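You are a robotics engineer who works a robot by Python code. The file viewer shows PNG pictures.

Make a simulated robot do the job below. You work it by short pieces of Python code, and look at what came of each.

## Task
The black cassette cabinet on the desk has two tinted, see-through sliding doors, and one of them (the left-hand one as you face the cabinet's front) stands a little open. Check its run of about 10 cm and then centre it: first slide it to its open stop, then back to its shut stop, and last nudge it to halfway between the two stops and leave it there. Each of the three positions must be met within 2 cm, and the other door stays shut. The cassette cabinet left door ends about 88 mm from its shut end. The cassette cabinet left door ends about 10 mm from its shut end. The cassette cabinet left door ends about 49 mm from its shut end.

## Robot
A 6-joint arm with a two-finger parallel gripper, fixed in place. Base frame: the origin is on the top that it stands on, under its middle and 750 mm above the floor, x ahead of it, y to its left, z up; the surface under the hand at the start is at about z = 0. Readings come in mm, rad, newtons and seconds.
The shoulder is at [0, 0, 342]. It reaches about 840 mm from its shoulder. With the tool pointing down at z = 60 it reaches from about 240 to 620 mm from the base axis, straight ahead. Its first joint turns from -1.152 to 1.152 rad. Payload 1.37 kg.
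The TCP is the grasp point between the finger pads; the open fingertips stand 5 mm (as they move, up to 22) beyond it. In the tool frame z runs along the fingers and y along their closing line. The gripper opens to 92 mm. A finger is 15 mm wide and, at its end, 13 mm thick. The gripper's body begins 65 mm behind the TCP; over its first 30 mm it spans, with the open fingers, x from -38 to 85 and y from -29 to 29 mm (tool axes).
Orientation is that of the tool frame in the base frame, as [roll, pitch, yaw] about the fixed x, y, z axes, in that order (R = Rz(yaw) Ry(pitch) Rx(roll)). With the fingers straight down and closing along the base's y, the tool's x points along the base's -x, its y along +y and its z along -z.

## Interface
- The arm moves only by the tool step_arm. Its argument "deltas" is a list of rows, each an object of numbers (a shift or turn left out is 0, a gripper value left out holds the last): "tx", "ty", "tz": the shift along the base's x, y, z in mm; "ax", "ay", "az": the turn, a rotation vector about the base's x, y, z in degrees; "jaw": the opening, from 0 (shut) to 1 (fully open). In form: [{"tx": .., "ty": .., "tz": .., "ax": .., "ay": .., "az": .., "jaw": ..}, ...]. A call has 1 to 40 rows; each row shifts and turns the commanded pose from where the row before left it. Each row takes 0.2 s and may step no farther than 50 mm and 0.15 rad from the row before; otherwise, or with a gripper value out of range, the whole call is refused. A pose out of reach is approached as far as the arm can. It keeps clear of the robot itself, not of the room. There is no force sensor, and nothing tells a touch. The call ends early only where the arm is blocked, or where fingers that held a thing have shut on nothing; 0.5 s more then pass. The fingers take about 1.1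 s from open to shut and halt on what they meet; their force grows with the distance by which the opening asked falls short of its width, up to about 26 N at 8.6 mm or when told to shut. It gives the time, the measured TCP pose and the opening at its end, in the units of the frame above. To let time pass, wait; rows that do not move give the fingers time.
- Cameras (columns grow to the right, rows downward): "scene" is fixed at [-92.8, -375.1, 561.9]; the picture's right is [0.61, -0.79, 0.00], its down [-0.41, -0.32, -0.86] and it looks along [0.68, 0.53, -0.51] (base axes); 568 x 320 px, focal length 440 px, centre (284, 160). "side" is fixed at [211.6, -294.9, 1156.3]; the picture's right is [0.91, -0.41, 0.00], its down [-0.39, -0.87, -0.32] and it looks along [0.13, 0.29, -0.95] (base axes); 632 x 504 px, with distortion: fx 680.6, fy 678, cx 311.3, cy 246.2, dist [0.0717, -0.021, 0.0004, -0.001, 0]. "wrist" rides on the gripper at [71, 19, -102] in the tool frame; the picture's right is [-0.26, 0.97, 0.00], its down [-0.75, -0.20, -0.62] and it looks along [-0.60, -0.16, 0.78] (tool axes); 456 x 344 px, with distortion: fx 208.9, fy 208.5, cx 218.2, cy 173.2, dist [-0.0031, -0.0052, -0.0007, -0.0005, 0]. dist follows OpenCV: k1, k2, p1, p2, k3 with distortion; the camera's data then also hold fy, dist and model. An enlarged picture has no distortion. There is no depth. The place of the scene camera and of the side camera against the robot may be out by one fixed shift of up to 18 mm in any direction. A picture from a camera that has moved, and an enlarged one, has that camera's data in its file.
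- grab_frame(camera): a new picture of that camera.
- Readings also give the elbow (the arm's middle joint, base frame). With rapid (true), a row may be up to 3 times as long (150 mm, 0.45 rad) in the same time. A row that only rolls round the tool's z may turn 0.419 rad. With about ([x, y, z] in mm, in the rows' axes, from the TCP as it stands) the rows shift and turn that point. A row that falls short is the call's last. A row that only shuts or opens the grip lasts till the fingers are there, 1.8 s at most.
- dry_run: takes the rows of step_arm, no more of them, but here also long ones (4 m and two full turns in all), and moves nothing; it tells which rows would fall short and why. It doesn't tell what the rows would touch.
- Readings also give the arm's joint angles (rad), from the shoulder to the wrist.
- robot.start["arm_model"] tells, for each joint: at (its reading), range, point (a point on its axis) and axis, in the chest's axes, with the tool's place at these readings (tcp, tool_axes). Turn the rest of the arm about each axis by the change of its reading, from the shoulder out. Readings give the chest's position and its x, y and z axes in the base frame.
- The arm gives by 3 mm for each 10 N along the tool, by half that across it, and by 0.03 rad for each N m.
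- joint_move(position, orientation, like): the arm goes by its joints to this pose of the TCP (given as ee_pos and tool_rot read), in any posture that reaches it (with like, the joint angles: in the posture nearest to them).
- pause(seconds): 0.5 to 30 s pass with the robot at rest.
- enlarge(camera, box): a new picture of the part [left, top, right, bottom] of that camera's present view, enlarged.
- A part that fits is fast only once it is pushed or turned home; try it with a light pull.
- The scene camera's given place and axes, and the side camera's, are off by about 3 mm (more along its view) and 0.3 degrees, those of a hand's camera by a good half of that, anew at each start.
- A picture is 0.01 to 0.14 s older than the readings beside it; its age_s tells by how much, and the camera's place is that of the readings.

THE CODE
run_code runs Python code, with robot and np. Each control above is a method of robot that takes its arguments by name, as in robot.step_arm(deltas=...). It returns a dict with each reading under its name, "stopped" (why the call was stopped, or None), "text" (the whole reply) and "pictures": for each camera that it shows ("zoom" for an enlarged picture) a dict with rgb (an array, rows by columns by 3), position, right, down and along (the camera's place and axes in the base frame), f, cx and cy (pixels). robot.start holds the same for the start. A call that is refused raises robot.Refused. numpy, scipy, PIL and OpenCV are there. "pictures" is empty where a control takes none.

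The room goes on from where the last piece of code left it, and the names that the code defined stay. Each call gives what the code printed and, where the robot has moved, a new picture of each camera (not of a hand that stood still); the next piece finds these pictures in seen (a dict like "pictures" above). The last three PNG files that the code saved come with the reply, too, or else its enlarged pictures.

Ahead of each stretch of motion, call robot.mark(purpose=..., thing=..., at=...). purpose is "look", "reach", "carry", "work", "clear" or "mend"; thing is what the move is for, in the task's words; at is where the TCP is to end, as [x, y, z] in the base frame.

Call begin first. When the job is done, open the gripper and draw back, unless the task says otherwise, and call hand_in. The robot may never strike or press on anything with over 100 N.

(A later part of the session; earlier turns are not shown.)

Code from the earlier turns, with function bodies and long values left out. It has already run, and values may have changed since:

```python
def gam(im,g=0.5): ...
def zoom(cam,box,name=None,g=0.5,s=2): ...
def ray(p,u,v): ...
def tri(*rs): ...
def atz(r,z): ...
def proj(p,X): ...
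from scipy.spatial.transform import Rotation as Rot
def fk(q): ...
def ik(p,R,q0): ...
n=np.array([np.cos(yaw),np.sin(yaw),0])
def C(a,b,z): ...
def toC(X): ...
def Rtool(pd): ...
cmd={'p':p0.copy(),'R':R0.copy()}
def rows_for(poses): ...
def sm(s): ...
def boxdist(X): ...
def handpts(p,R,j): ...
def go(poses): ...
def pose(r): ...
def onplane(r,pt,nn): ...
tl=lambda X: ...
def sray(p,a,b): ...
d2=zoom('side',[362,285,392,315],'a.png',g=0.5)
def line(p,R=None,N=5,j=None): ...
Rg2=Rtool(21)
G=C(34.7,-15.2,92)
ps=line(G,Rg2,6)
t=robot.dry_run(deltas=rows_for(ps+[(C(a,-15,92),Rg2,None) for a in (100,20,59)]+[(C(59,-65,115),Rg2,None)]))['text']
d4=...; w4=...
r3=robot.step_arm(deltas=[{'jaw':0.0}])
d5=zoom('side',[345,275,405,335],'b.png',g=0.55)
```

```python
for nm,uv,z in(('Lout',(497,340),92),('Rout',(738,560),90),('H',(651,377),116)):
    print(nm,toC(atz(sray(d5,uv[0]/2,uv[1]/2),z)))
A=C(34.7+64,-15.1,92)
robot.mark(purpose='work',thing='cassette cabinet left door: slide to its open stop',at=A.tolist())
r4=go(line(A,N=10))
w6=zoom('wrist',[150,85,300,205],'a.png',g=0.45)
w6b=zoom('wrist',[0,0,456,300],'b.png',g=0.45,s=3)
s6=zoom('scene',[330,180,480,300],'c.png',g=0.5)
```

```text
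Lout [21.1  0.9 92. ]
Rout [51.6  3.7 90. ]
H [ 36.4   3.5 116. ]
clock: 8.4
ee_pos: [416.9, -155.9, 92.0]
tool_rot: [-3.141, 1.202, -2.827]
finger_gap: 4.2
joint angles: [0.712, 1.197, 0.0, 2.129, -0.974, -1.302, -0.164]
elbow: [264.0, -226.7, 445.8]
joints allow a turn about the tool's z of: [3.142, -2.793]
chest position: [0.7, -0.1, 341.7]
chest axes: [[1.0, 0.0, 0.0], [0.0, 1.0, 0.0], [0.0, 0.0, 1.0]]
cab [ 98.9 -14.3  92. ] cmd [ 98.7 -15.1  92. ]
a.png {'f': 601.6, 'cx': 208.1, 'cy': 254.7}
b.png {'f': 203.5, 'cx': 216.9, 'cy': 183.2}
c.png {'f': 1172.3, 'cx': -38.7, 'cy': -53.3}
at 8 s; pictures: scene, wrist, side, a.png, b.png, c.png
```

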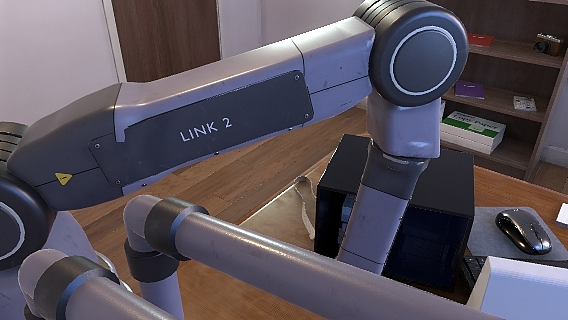

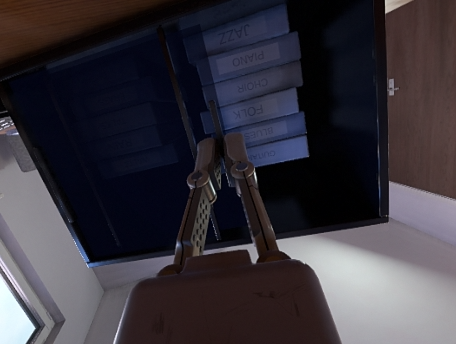

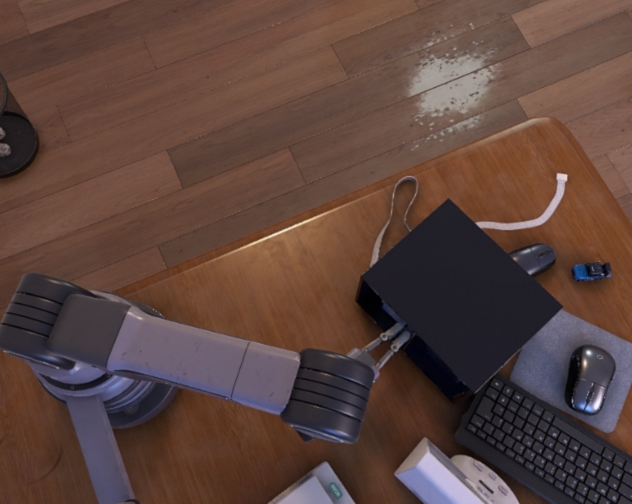

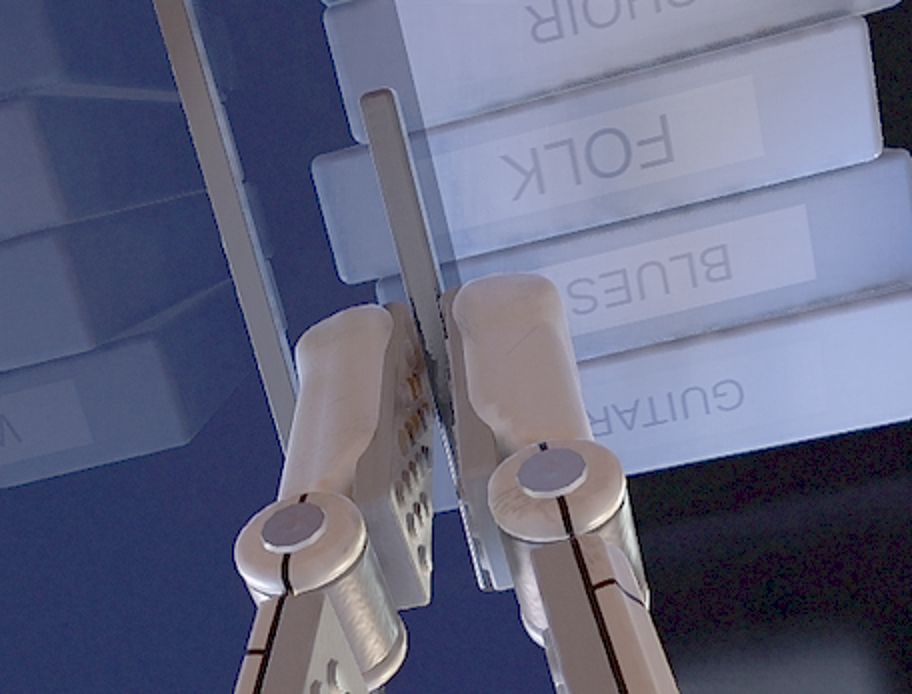

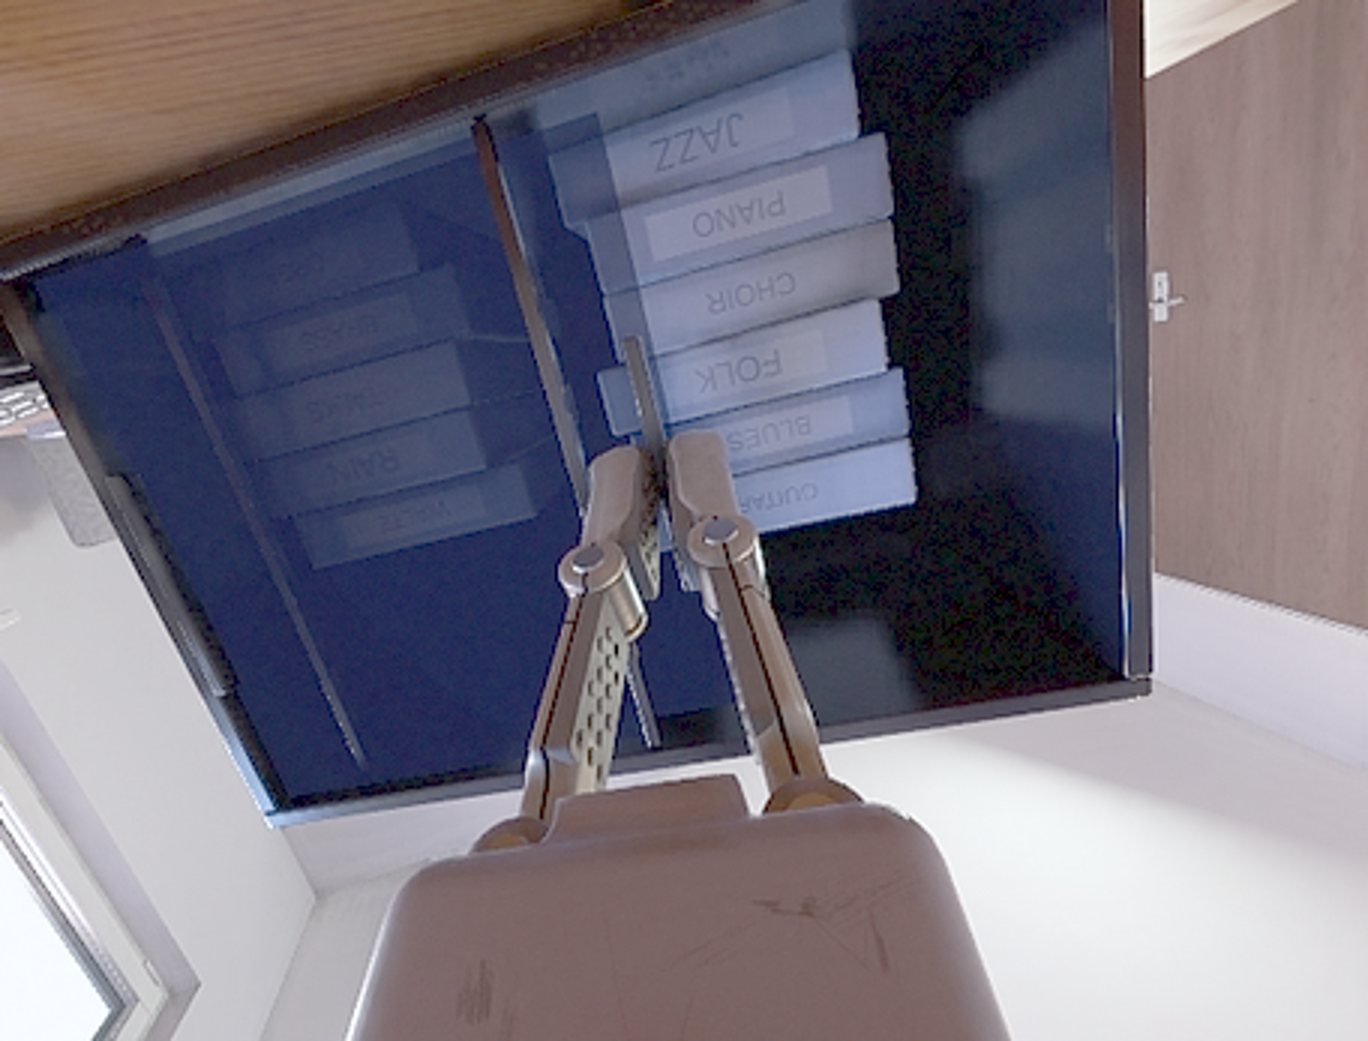

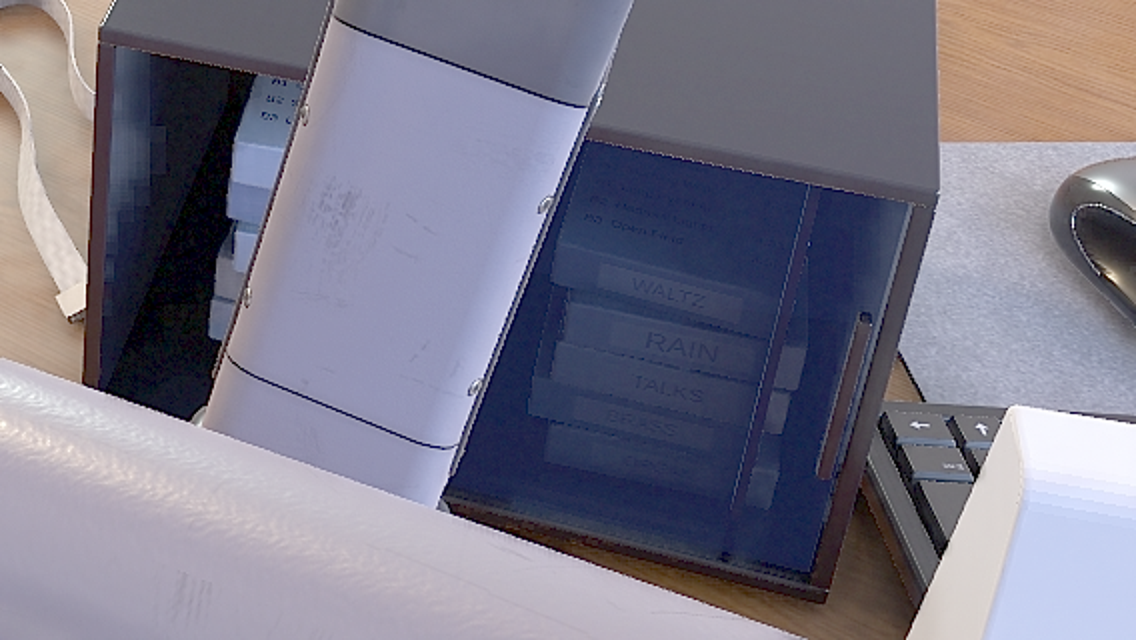

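```python
for nm,pp,uv,nn,s in(('door edge',w6,(404,60),9,2),('handle',w6,(378,92),4,2),('wall in',w6b,(1117,350),0,3),('wall out',w6b,(1148,350),0,3),('strip L',w6,(232,190),0.5,2)):
    print(nm,toC(onplane(ray(pp,uv[0]/s,uv[1]/s),C(0,nn,0),n)))
d6=zoom('side',[350,270,440,360],'a.png',g=0.55)
```

```text
door edge [92.6  9.  53.3]
handle [95.8  4.  56.1]
wall in [ 2.6  0.  82.1]
wall out [-2.9 -0.  83.5]
strip L [113.7   0.5  62.2]
a.png {'f': 3806.6, 'cx': -151.2, 'cy': -133.3}
at 8 s; pictures: a.png
```

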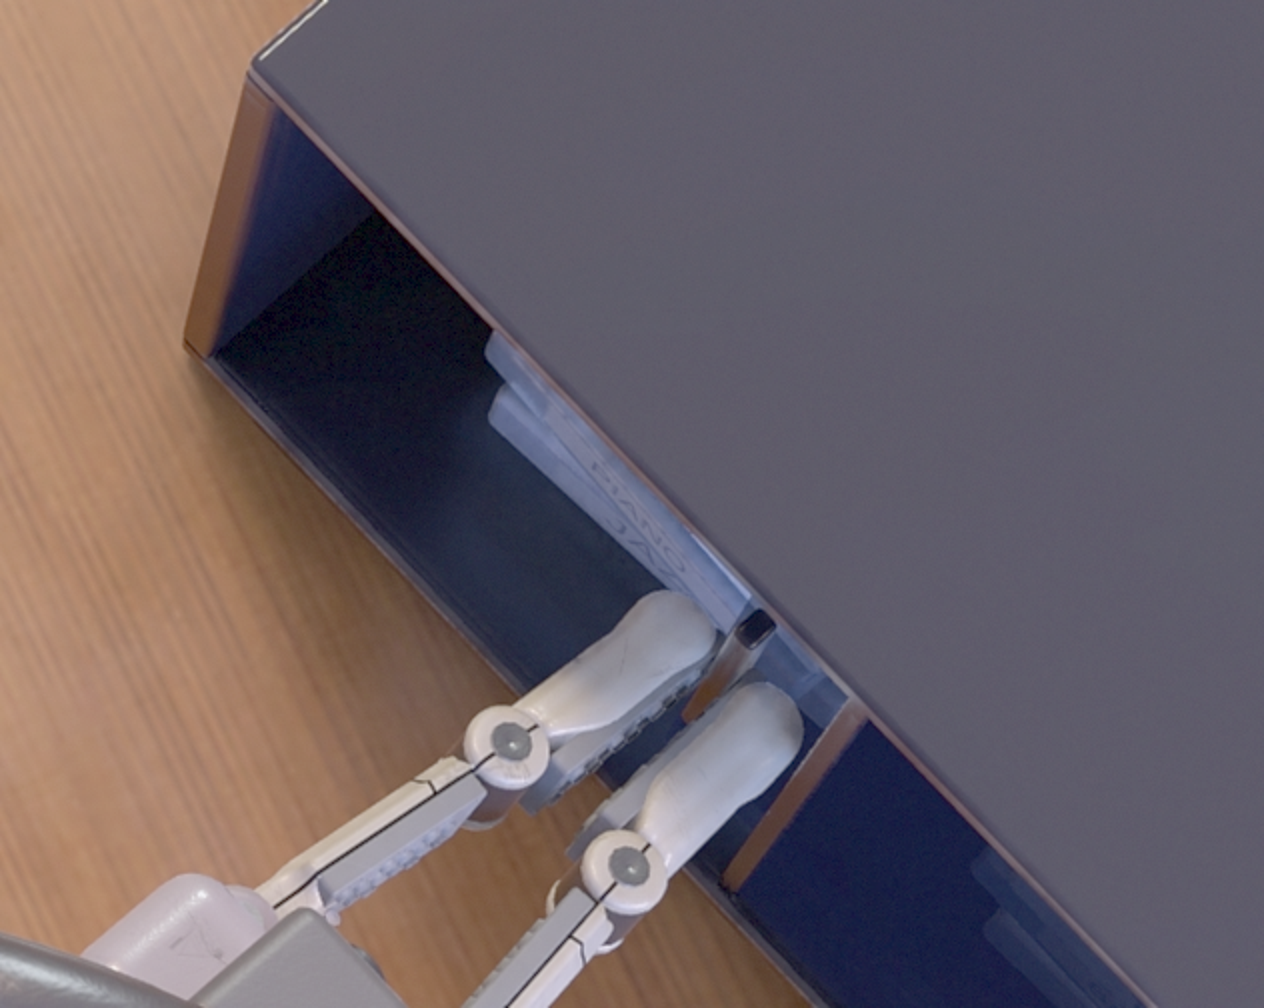

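```python
B=C(21.7,-15.2,92)
robot.mark(purpose='work',thing='cassette cabinet left door: slide back to its shut stop',at=B.tolist())
r5=go(line(B,N=12))
w7=zoom('wrist',[150,85,300,205],'a.png',g=0.45)
d7=zoom('side',[345,275,405,335],'b.png',g=0.55)
s7=zoom('scene',[330,180,480,300],'c.png',g=0.5)
```

```text
clock: 11.1
ee_pos: [393.2, -82.0, 92.0]
tool_rot: [-3.136, 1.201, -2.825]
finger_gap: 4.2
joint angles: [0.559, 1.236, 0.0, 2.332, -0.796, -1.492, -0.325]
elbow: [295.6, -184.2, 430.0]
joints allow a turn about the tool's z of: [3.316, -2.618]
chest position: [0.7, -0.1, 341.7]
chest axes: [[1.0, 0.0, 0.0], [0.0, 1.0, 0.0], [0.0, 0.0, 1.0]]
cab [ 21.3 -14.3  92. ] cmd [ 21.7 -15.2  92. ]
a.png {'f': 601.6, 'cx': 208.1, 'cy': 254.7}
b.png {'f': 5704.8, 'cx': -217.5, 'cy': -242.0}
c.png {'f': 1172.3, 'cx': -38.7, 'cy': -53.3}
at 11 s; pictures: scene, wrist, side, a.png, b.png, c.png
```

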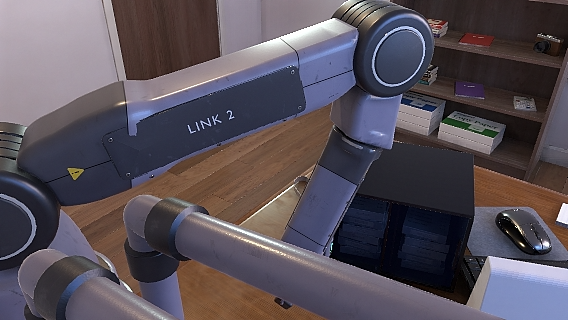

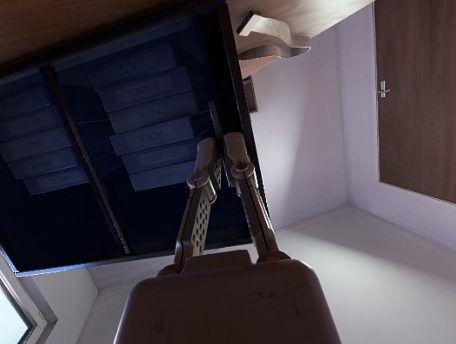

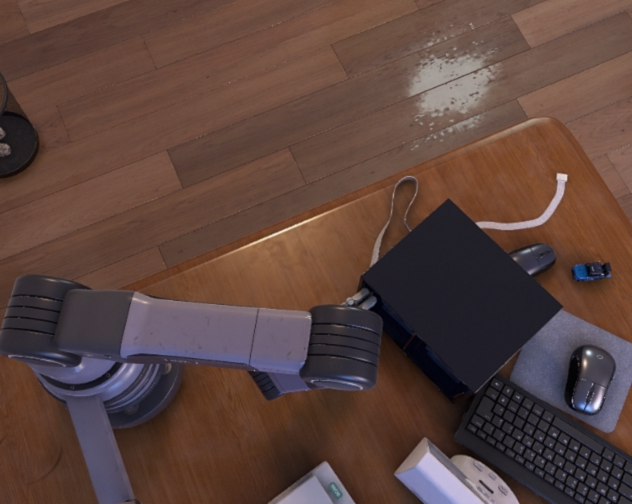

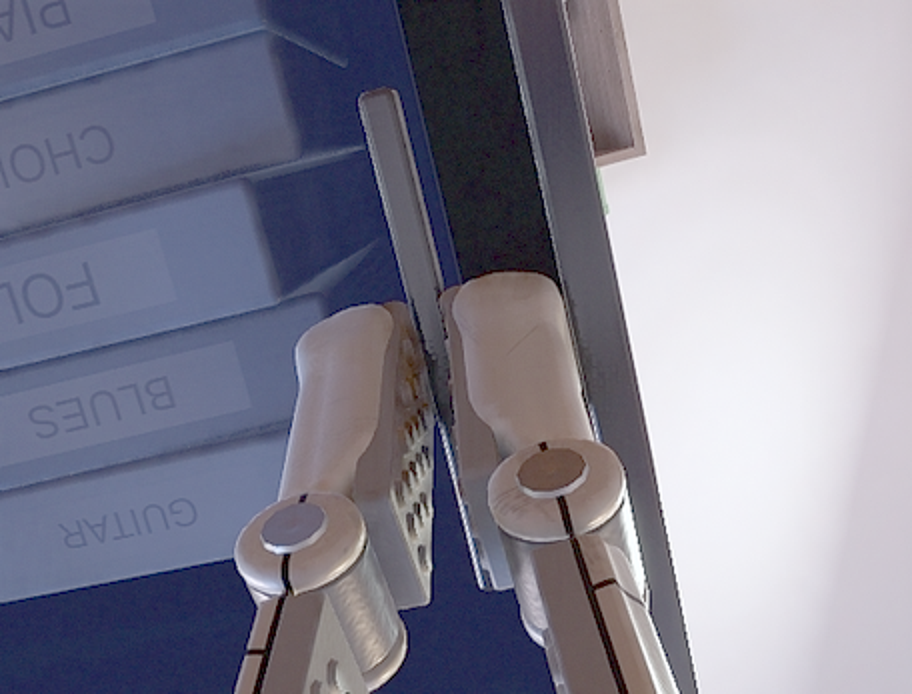

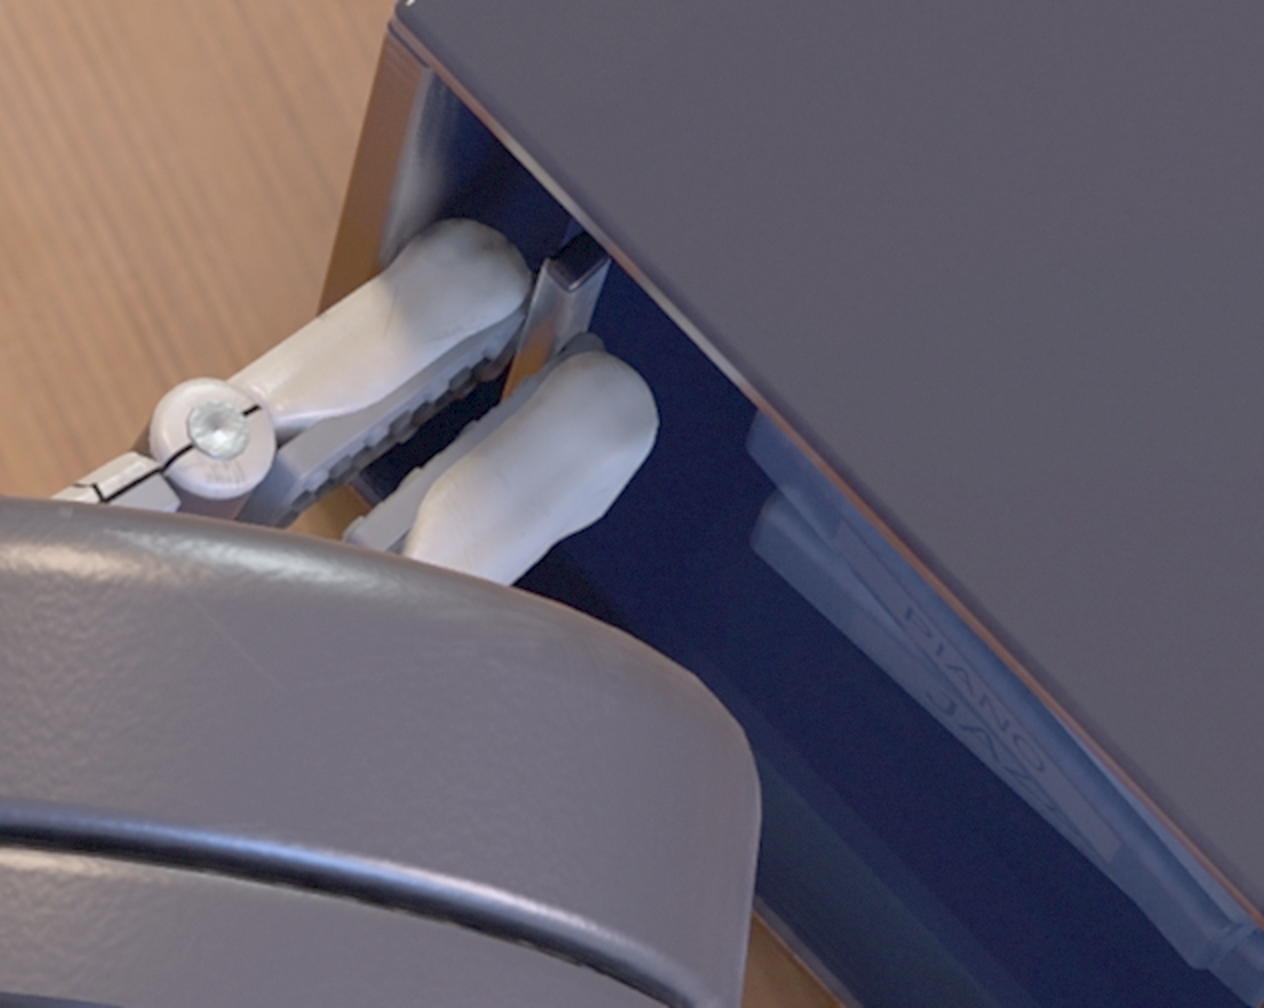

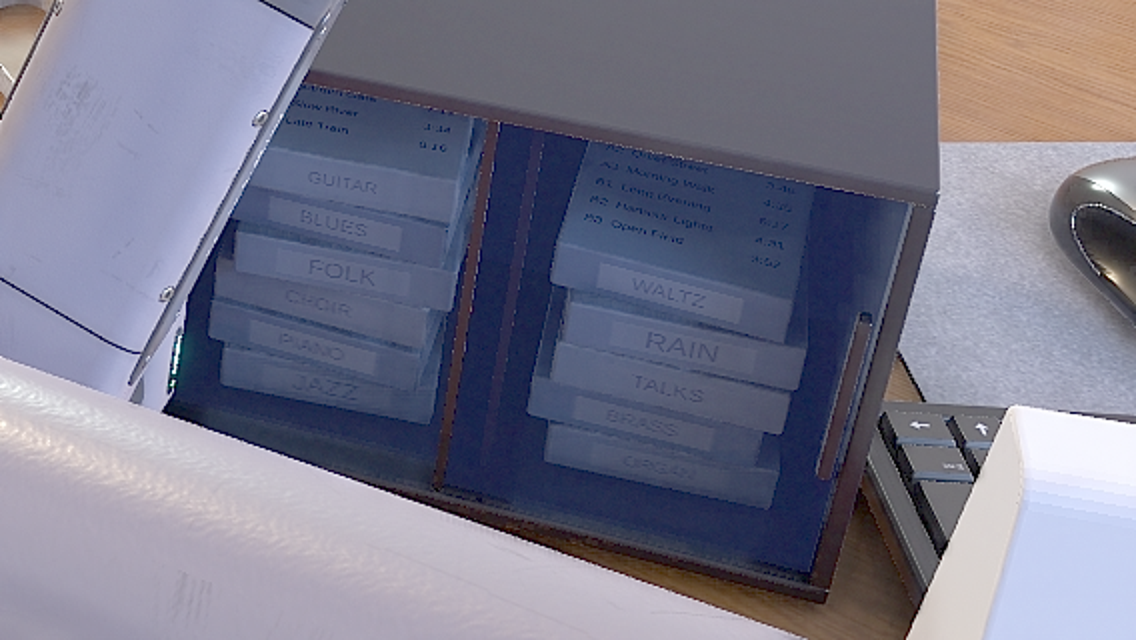

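```python
e=toC(onplane(ray(w7,408/2,50/2),C(0,9,0),n))[0];wl=toC(onplane(ray(w7,508/2,30/2),C(0,0,0),n))[0];print('gap',e-wl)
M=C(59.2,-15.2,92)
if e-wl<15:
    robot.mark(purpose='work',thing='cassette cabinet left door: nudge to halfway',at=M.tolist())
    r6=go(line(M,N=7))
    w8=zoom('wrist',[170,50,340,180],'a.png',g=0.45)
    d8=zoom('side',[350,270,440,360],'b.png',g=0.55)
```

```text
gap 11.407985771971337
clock: 12.8
ee_pos: [404.9, -118.5, 91.7]
tool_rot: [-3.138, 1.203, -2.828]
finger_gap: 4.2
joint angles: [0.642, 1.211, 0.0, 2.238, -0.885, -1.389, -0.253]
elbow: [275.1, -207.1, 438.5]
joints allow a turn about the tool's z of: [3.142, -2.618]
chest position: [0.7, -0.1, 341.7]
chest axes: [[1.0, 0.0, 0.0], [0.0, 1.0, 0.0], [0.0, 0.0, 1.0]]
cab [ 59.6 -14.3  91.7] cmd [ 59.2 -15.2  92. ]
a.png {'f': 553.9, 'cx': 129.6, 'cy': 328.5}
b.png {'f': 3806.6, 'cx': -151.2, 'cy': -133.3}
at 13 s; pictures: scene, wrist, side, a.png, b.png
```

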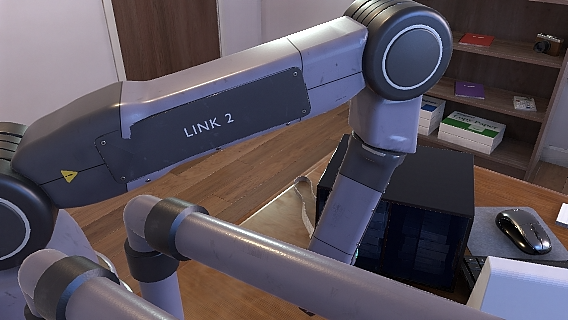

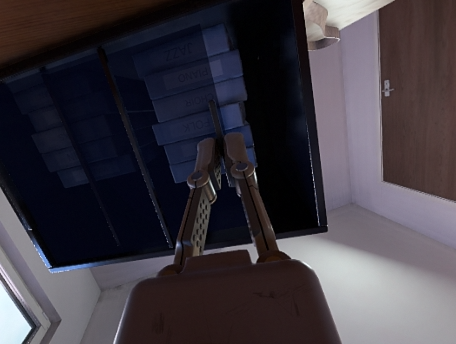

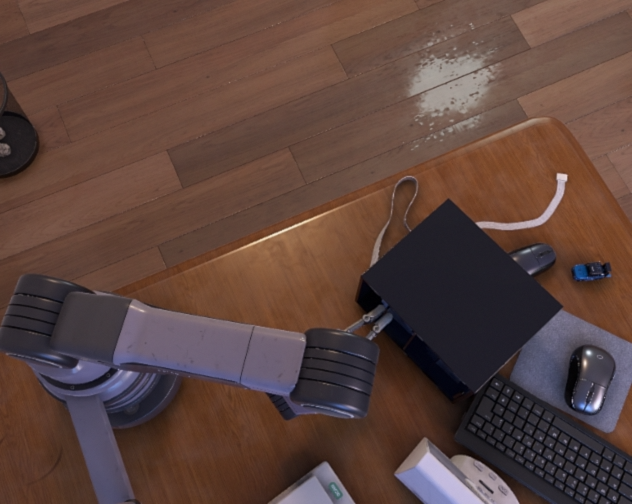

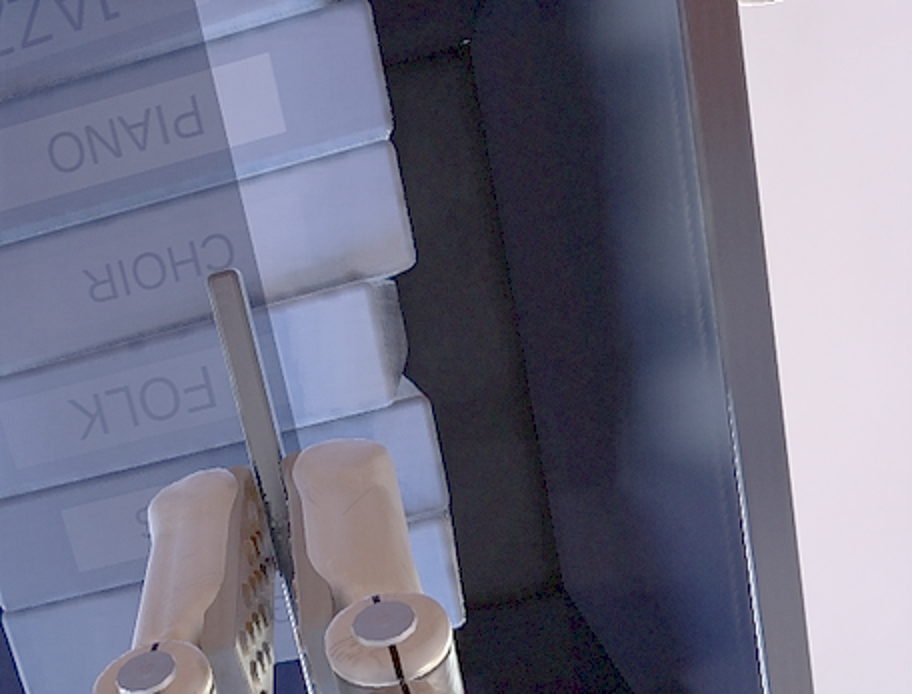

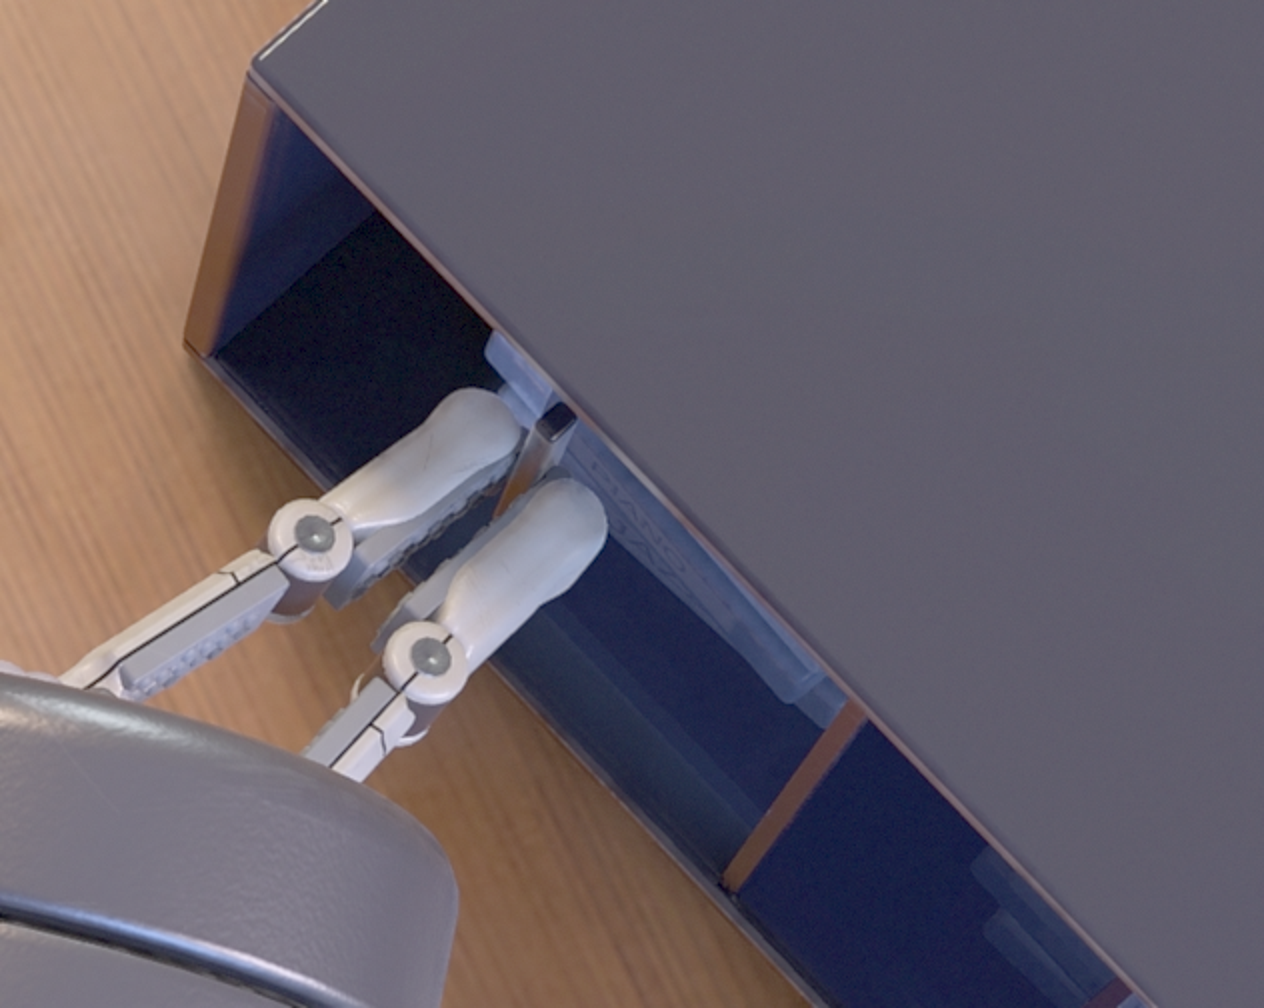

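```python
e=toC(onplane(ray(w8,238/2,180/2),C(0,9,0),n))[0];wl=toC(onplane(ray(w8,702/2,180/2),C(0,0,0),n))[0];print('gap',e-wl)
E=C(59.2,-90,122)
ps=line(E,N=7);js=[0.25,0.25,0.4,0.6,0.8,1,1];ps=[(p,R,j) for (p,R,_),j in zip(ps,js)]
t=robot.dry_run(deltas=rows_for(ps))['text'];print(t)
if abs(e-wl-49)<4 and 'every row is in reach' in t:
    robot.mark(purpose='clear',thing='cassette cabinet left door',at=E.tolist())
    r7=robot.step_arm(deltas=[{'jaw':0.25}]+rows_for(ps));cmd['p']=E;print(r7['text'])
    w9=zoom('wrist',[20,0,340,260],'a.png',g=0.45,s=3)
    d9=zoom('side',[340,250,510,410],'b.png',g=0.55)
    s9=zoom('scene',[330,180,480,300],'c.png',g=0.5)
```

```text
gap 50.00731431162668
every row is in reach
clock: 15.2
ee_pos: [333.4, -142.5, 122.7]
tool_rot: [-3.141, 1.2, -2.833]
finger_gap: 92.0
joint angles: [0.887, 1.141, 0.0, 2.41, -1.084, -1.374, -0.387]
elbow: [213.0, -262.0, 461.8]
joints allow a turn about the tool's z of: [3.316, -2.618]
chest position: [0.7, -0.1, 341.7]
chest axes: [[1.0, 0.0, 0.0], [0.0, 1.0, 0.0], [0.0, 0.0, 1.0]]
a.png {'f': 274.2, 'cx': 279.4, 'cy': 231.3}
b.png {'f': 2145.8, 'cx': -40.9, 'cy': -11.9}
c.png {'f': 1172.3, 'cx': -38.7, 'cy': -53.3}
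at 15 s; pictures: scene, wrist, side, a.png, b.png, c.png
```

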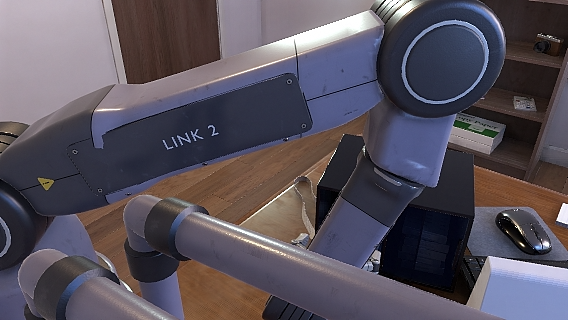

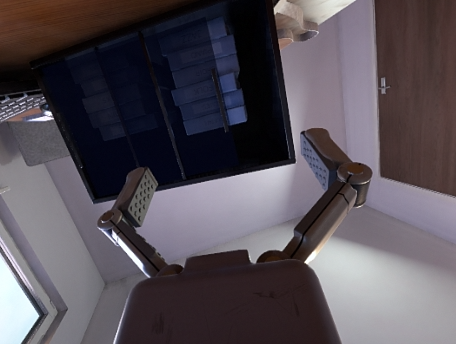

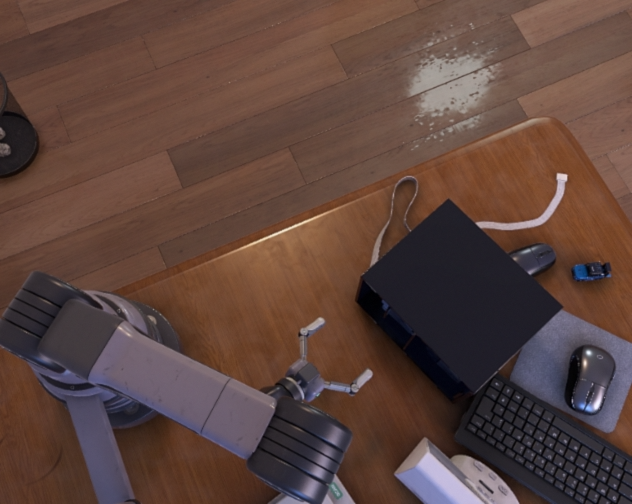

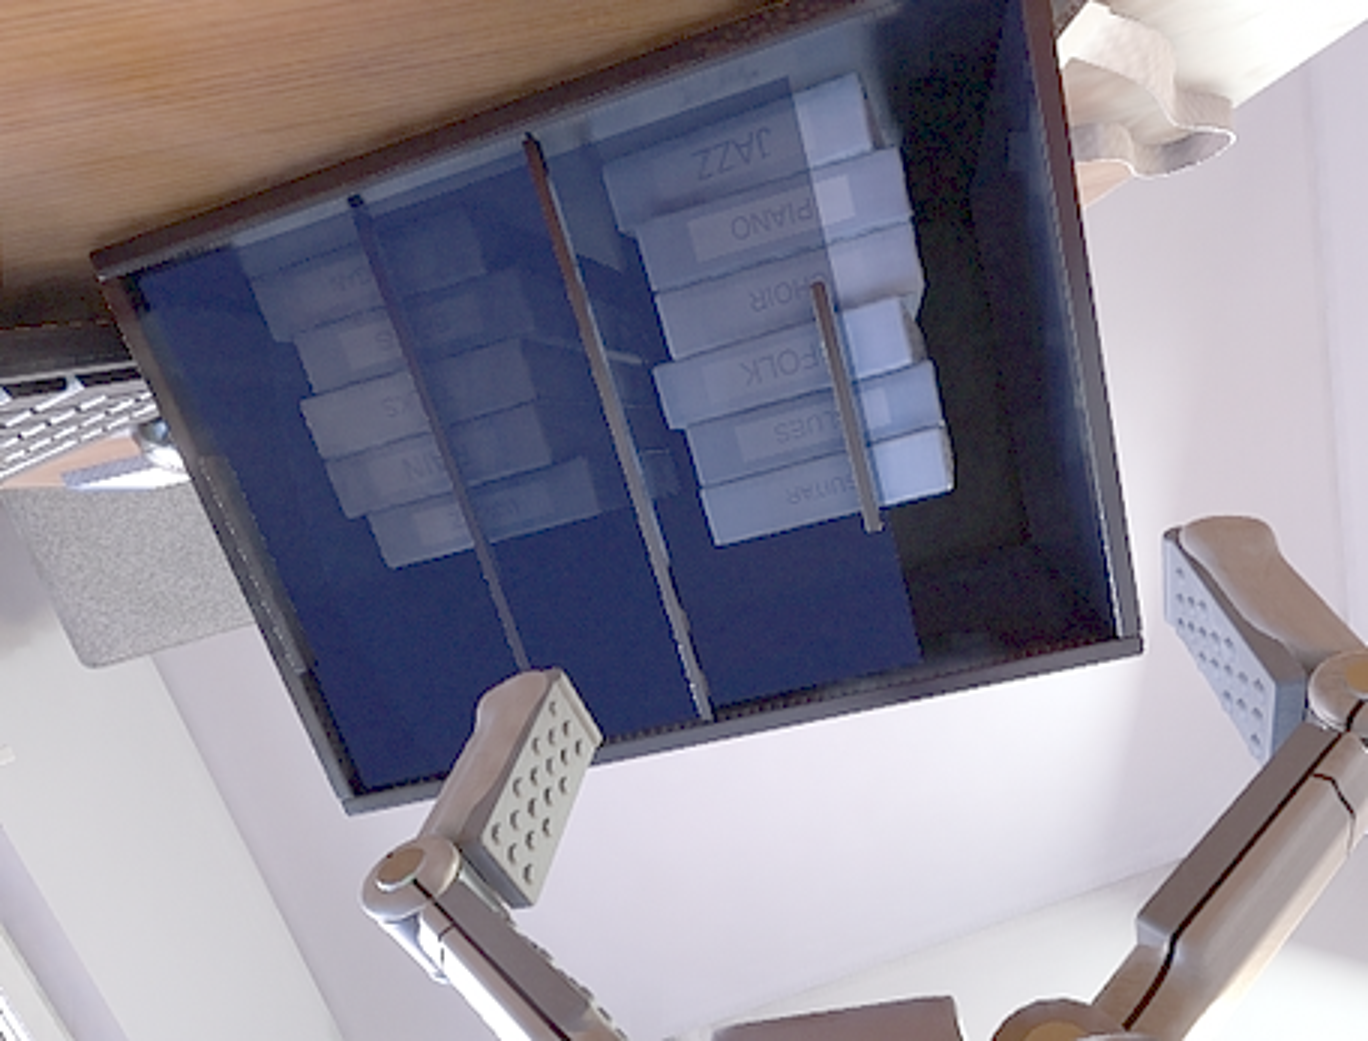

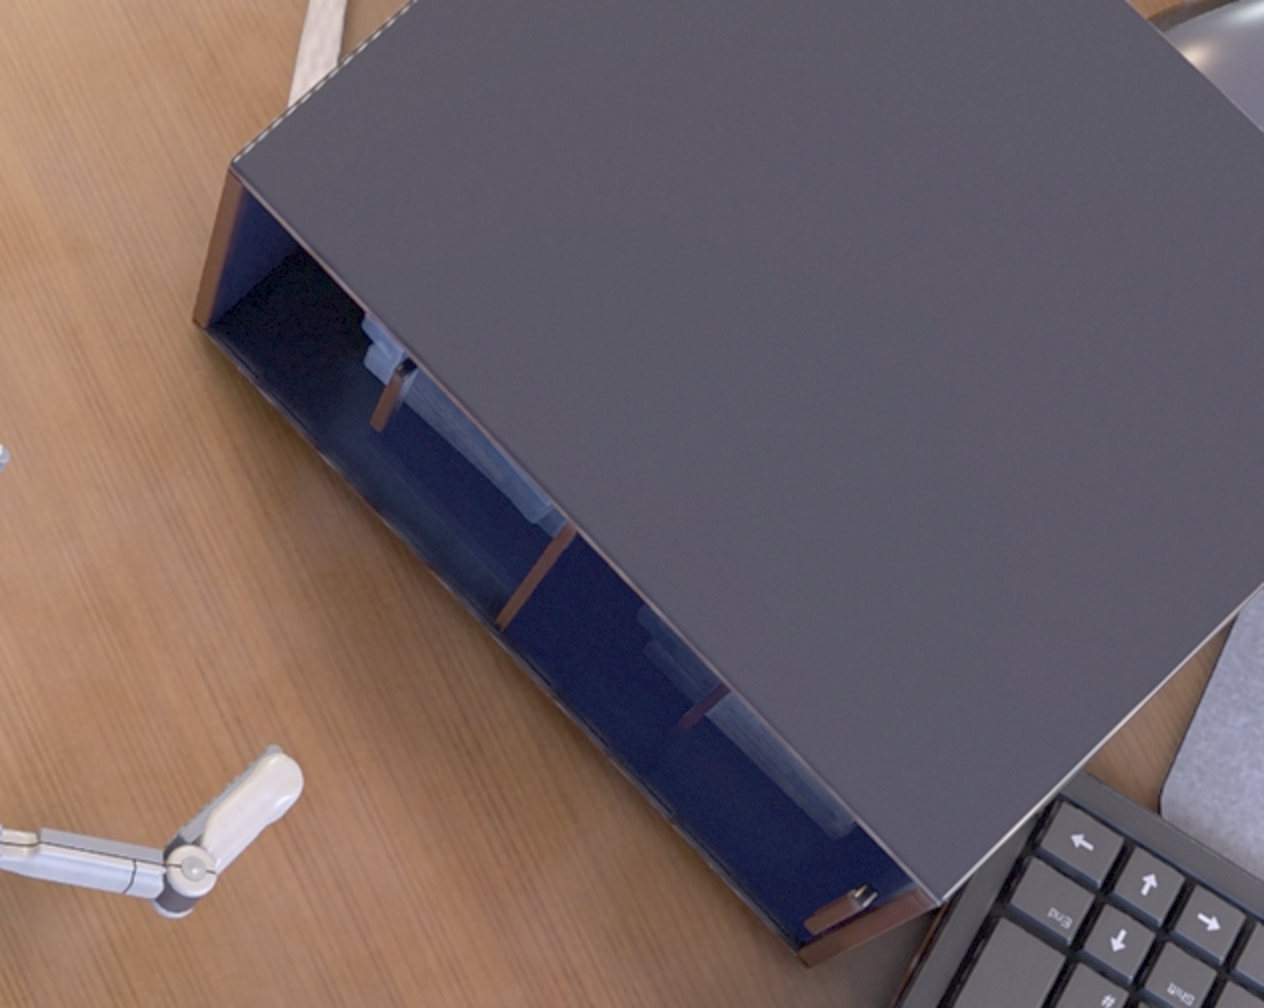

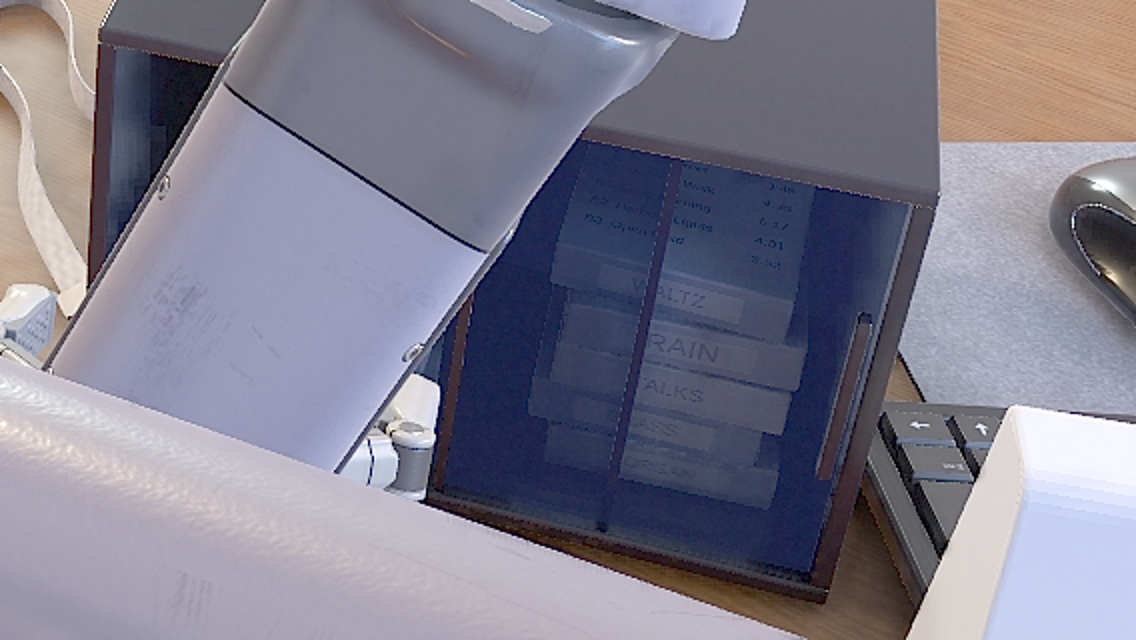

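```python
e=toC(onplane(ray(w9,808/3,165/3),C(0,9,0),n))[0];wl=toC(onplane(ray(w9,1121/3,630/3),C(0,0,0),n))[0];print('gap',e-wl)
print(toC(atz(sray(d9,400/2,374/2),116)),toC(atz(sray(d8,545/2,433/2),116)))
```

```text
gap 51.873704876635614
[ 61.9   4.1 116. ] [ 60.6   3.9 116. ]
at 15 s; pictures: none, as the robot has not moved
```

Request:
hand_in()

```text
Handed in.
```

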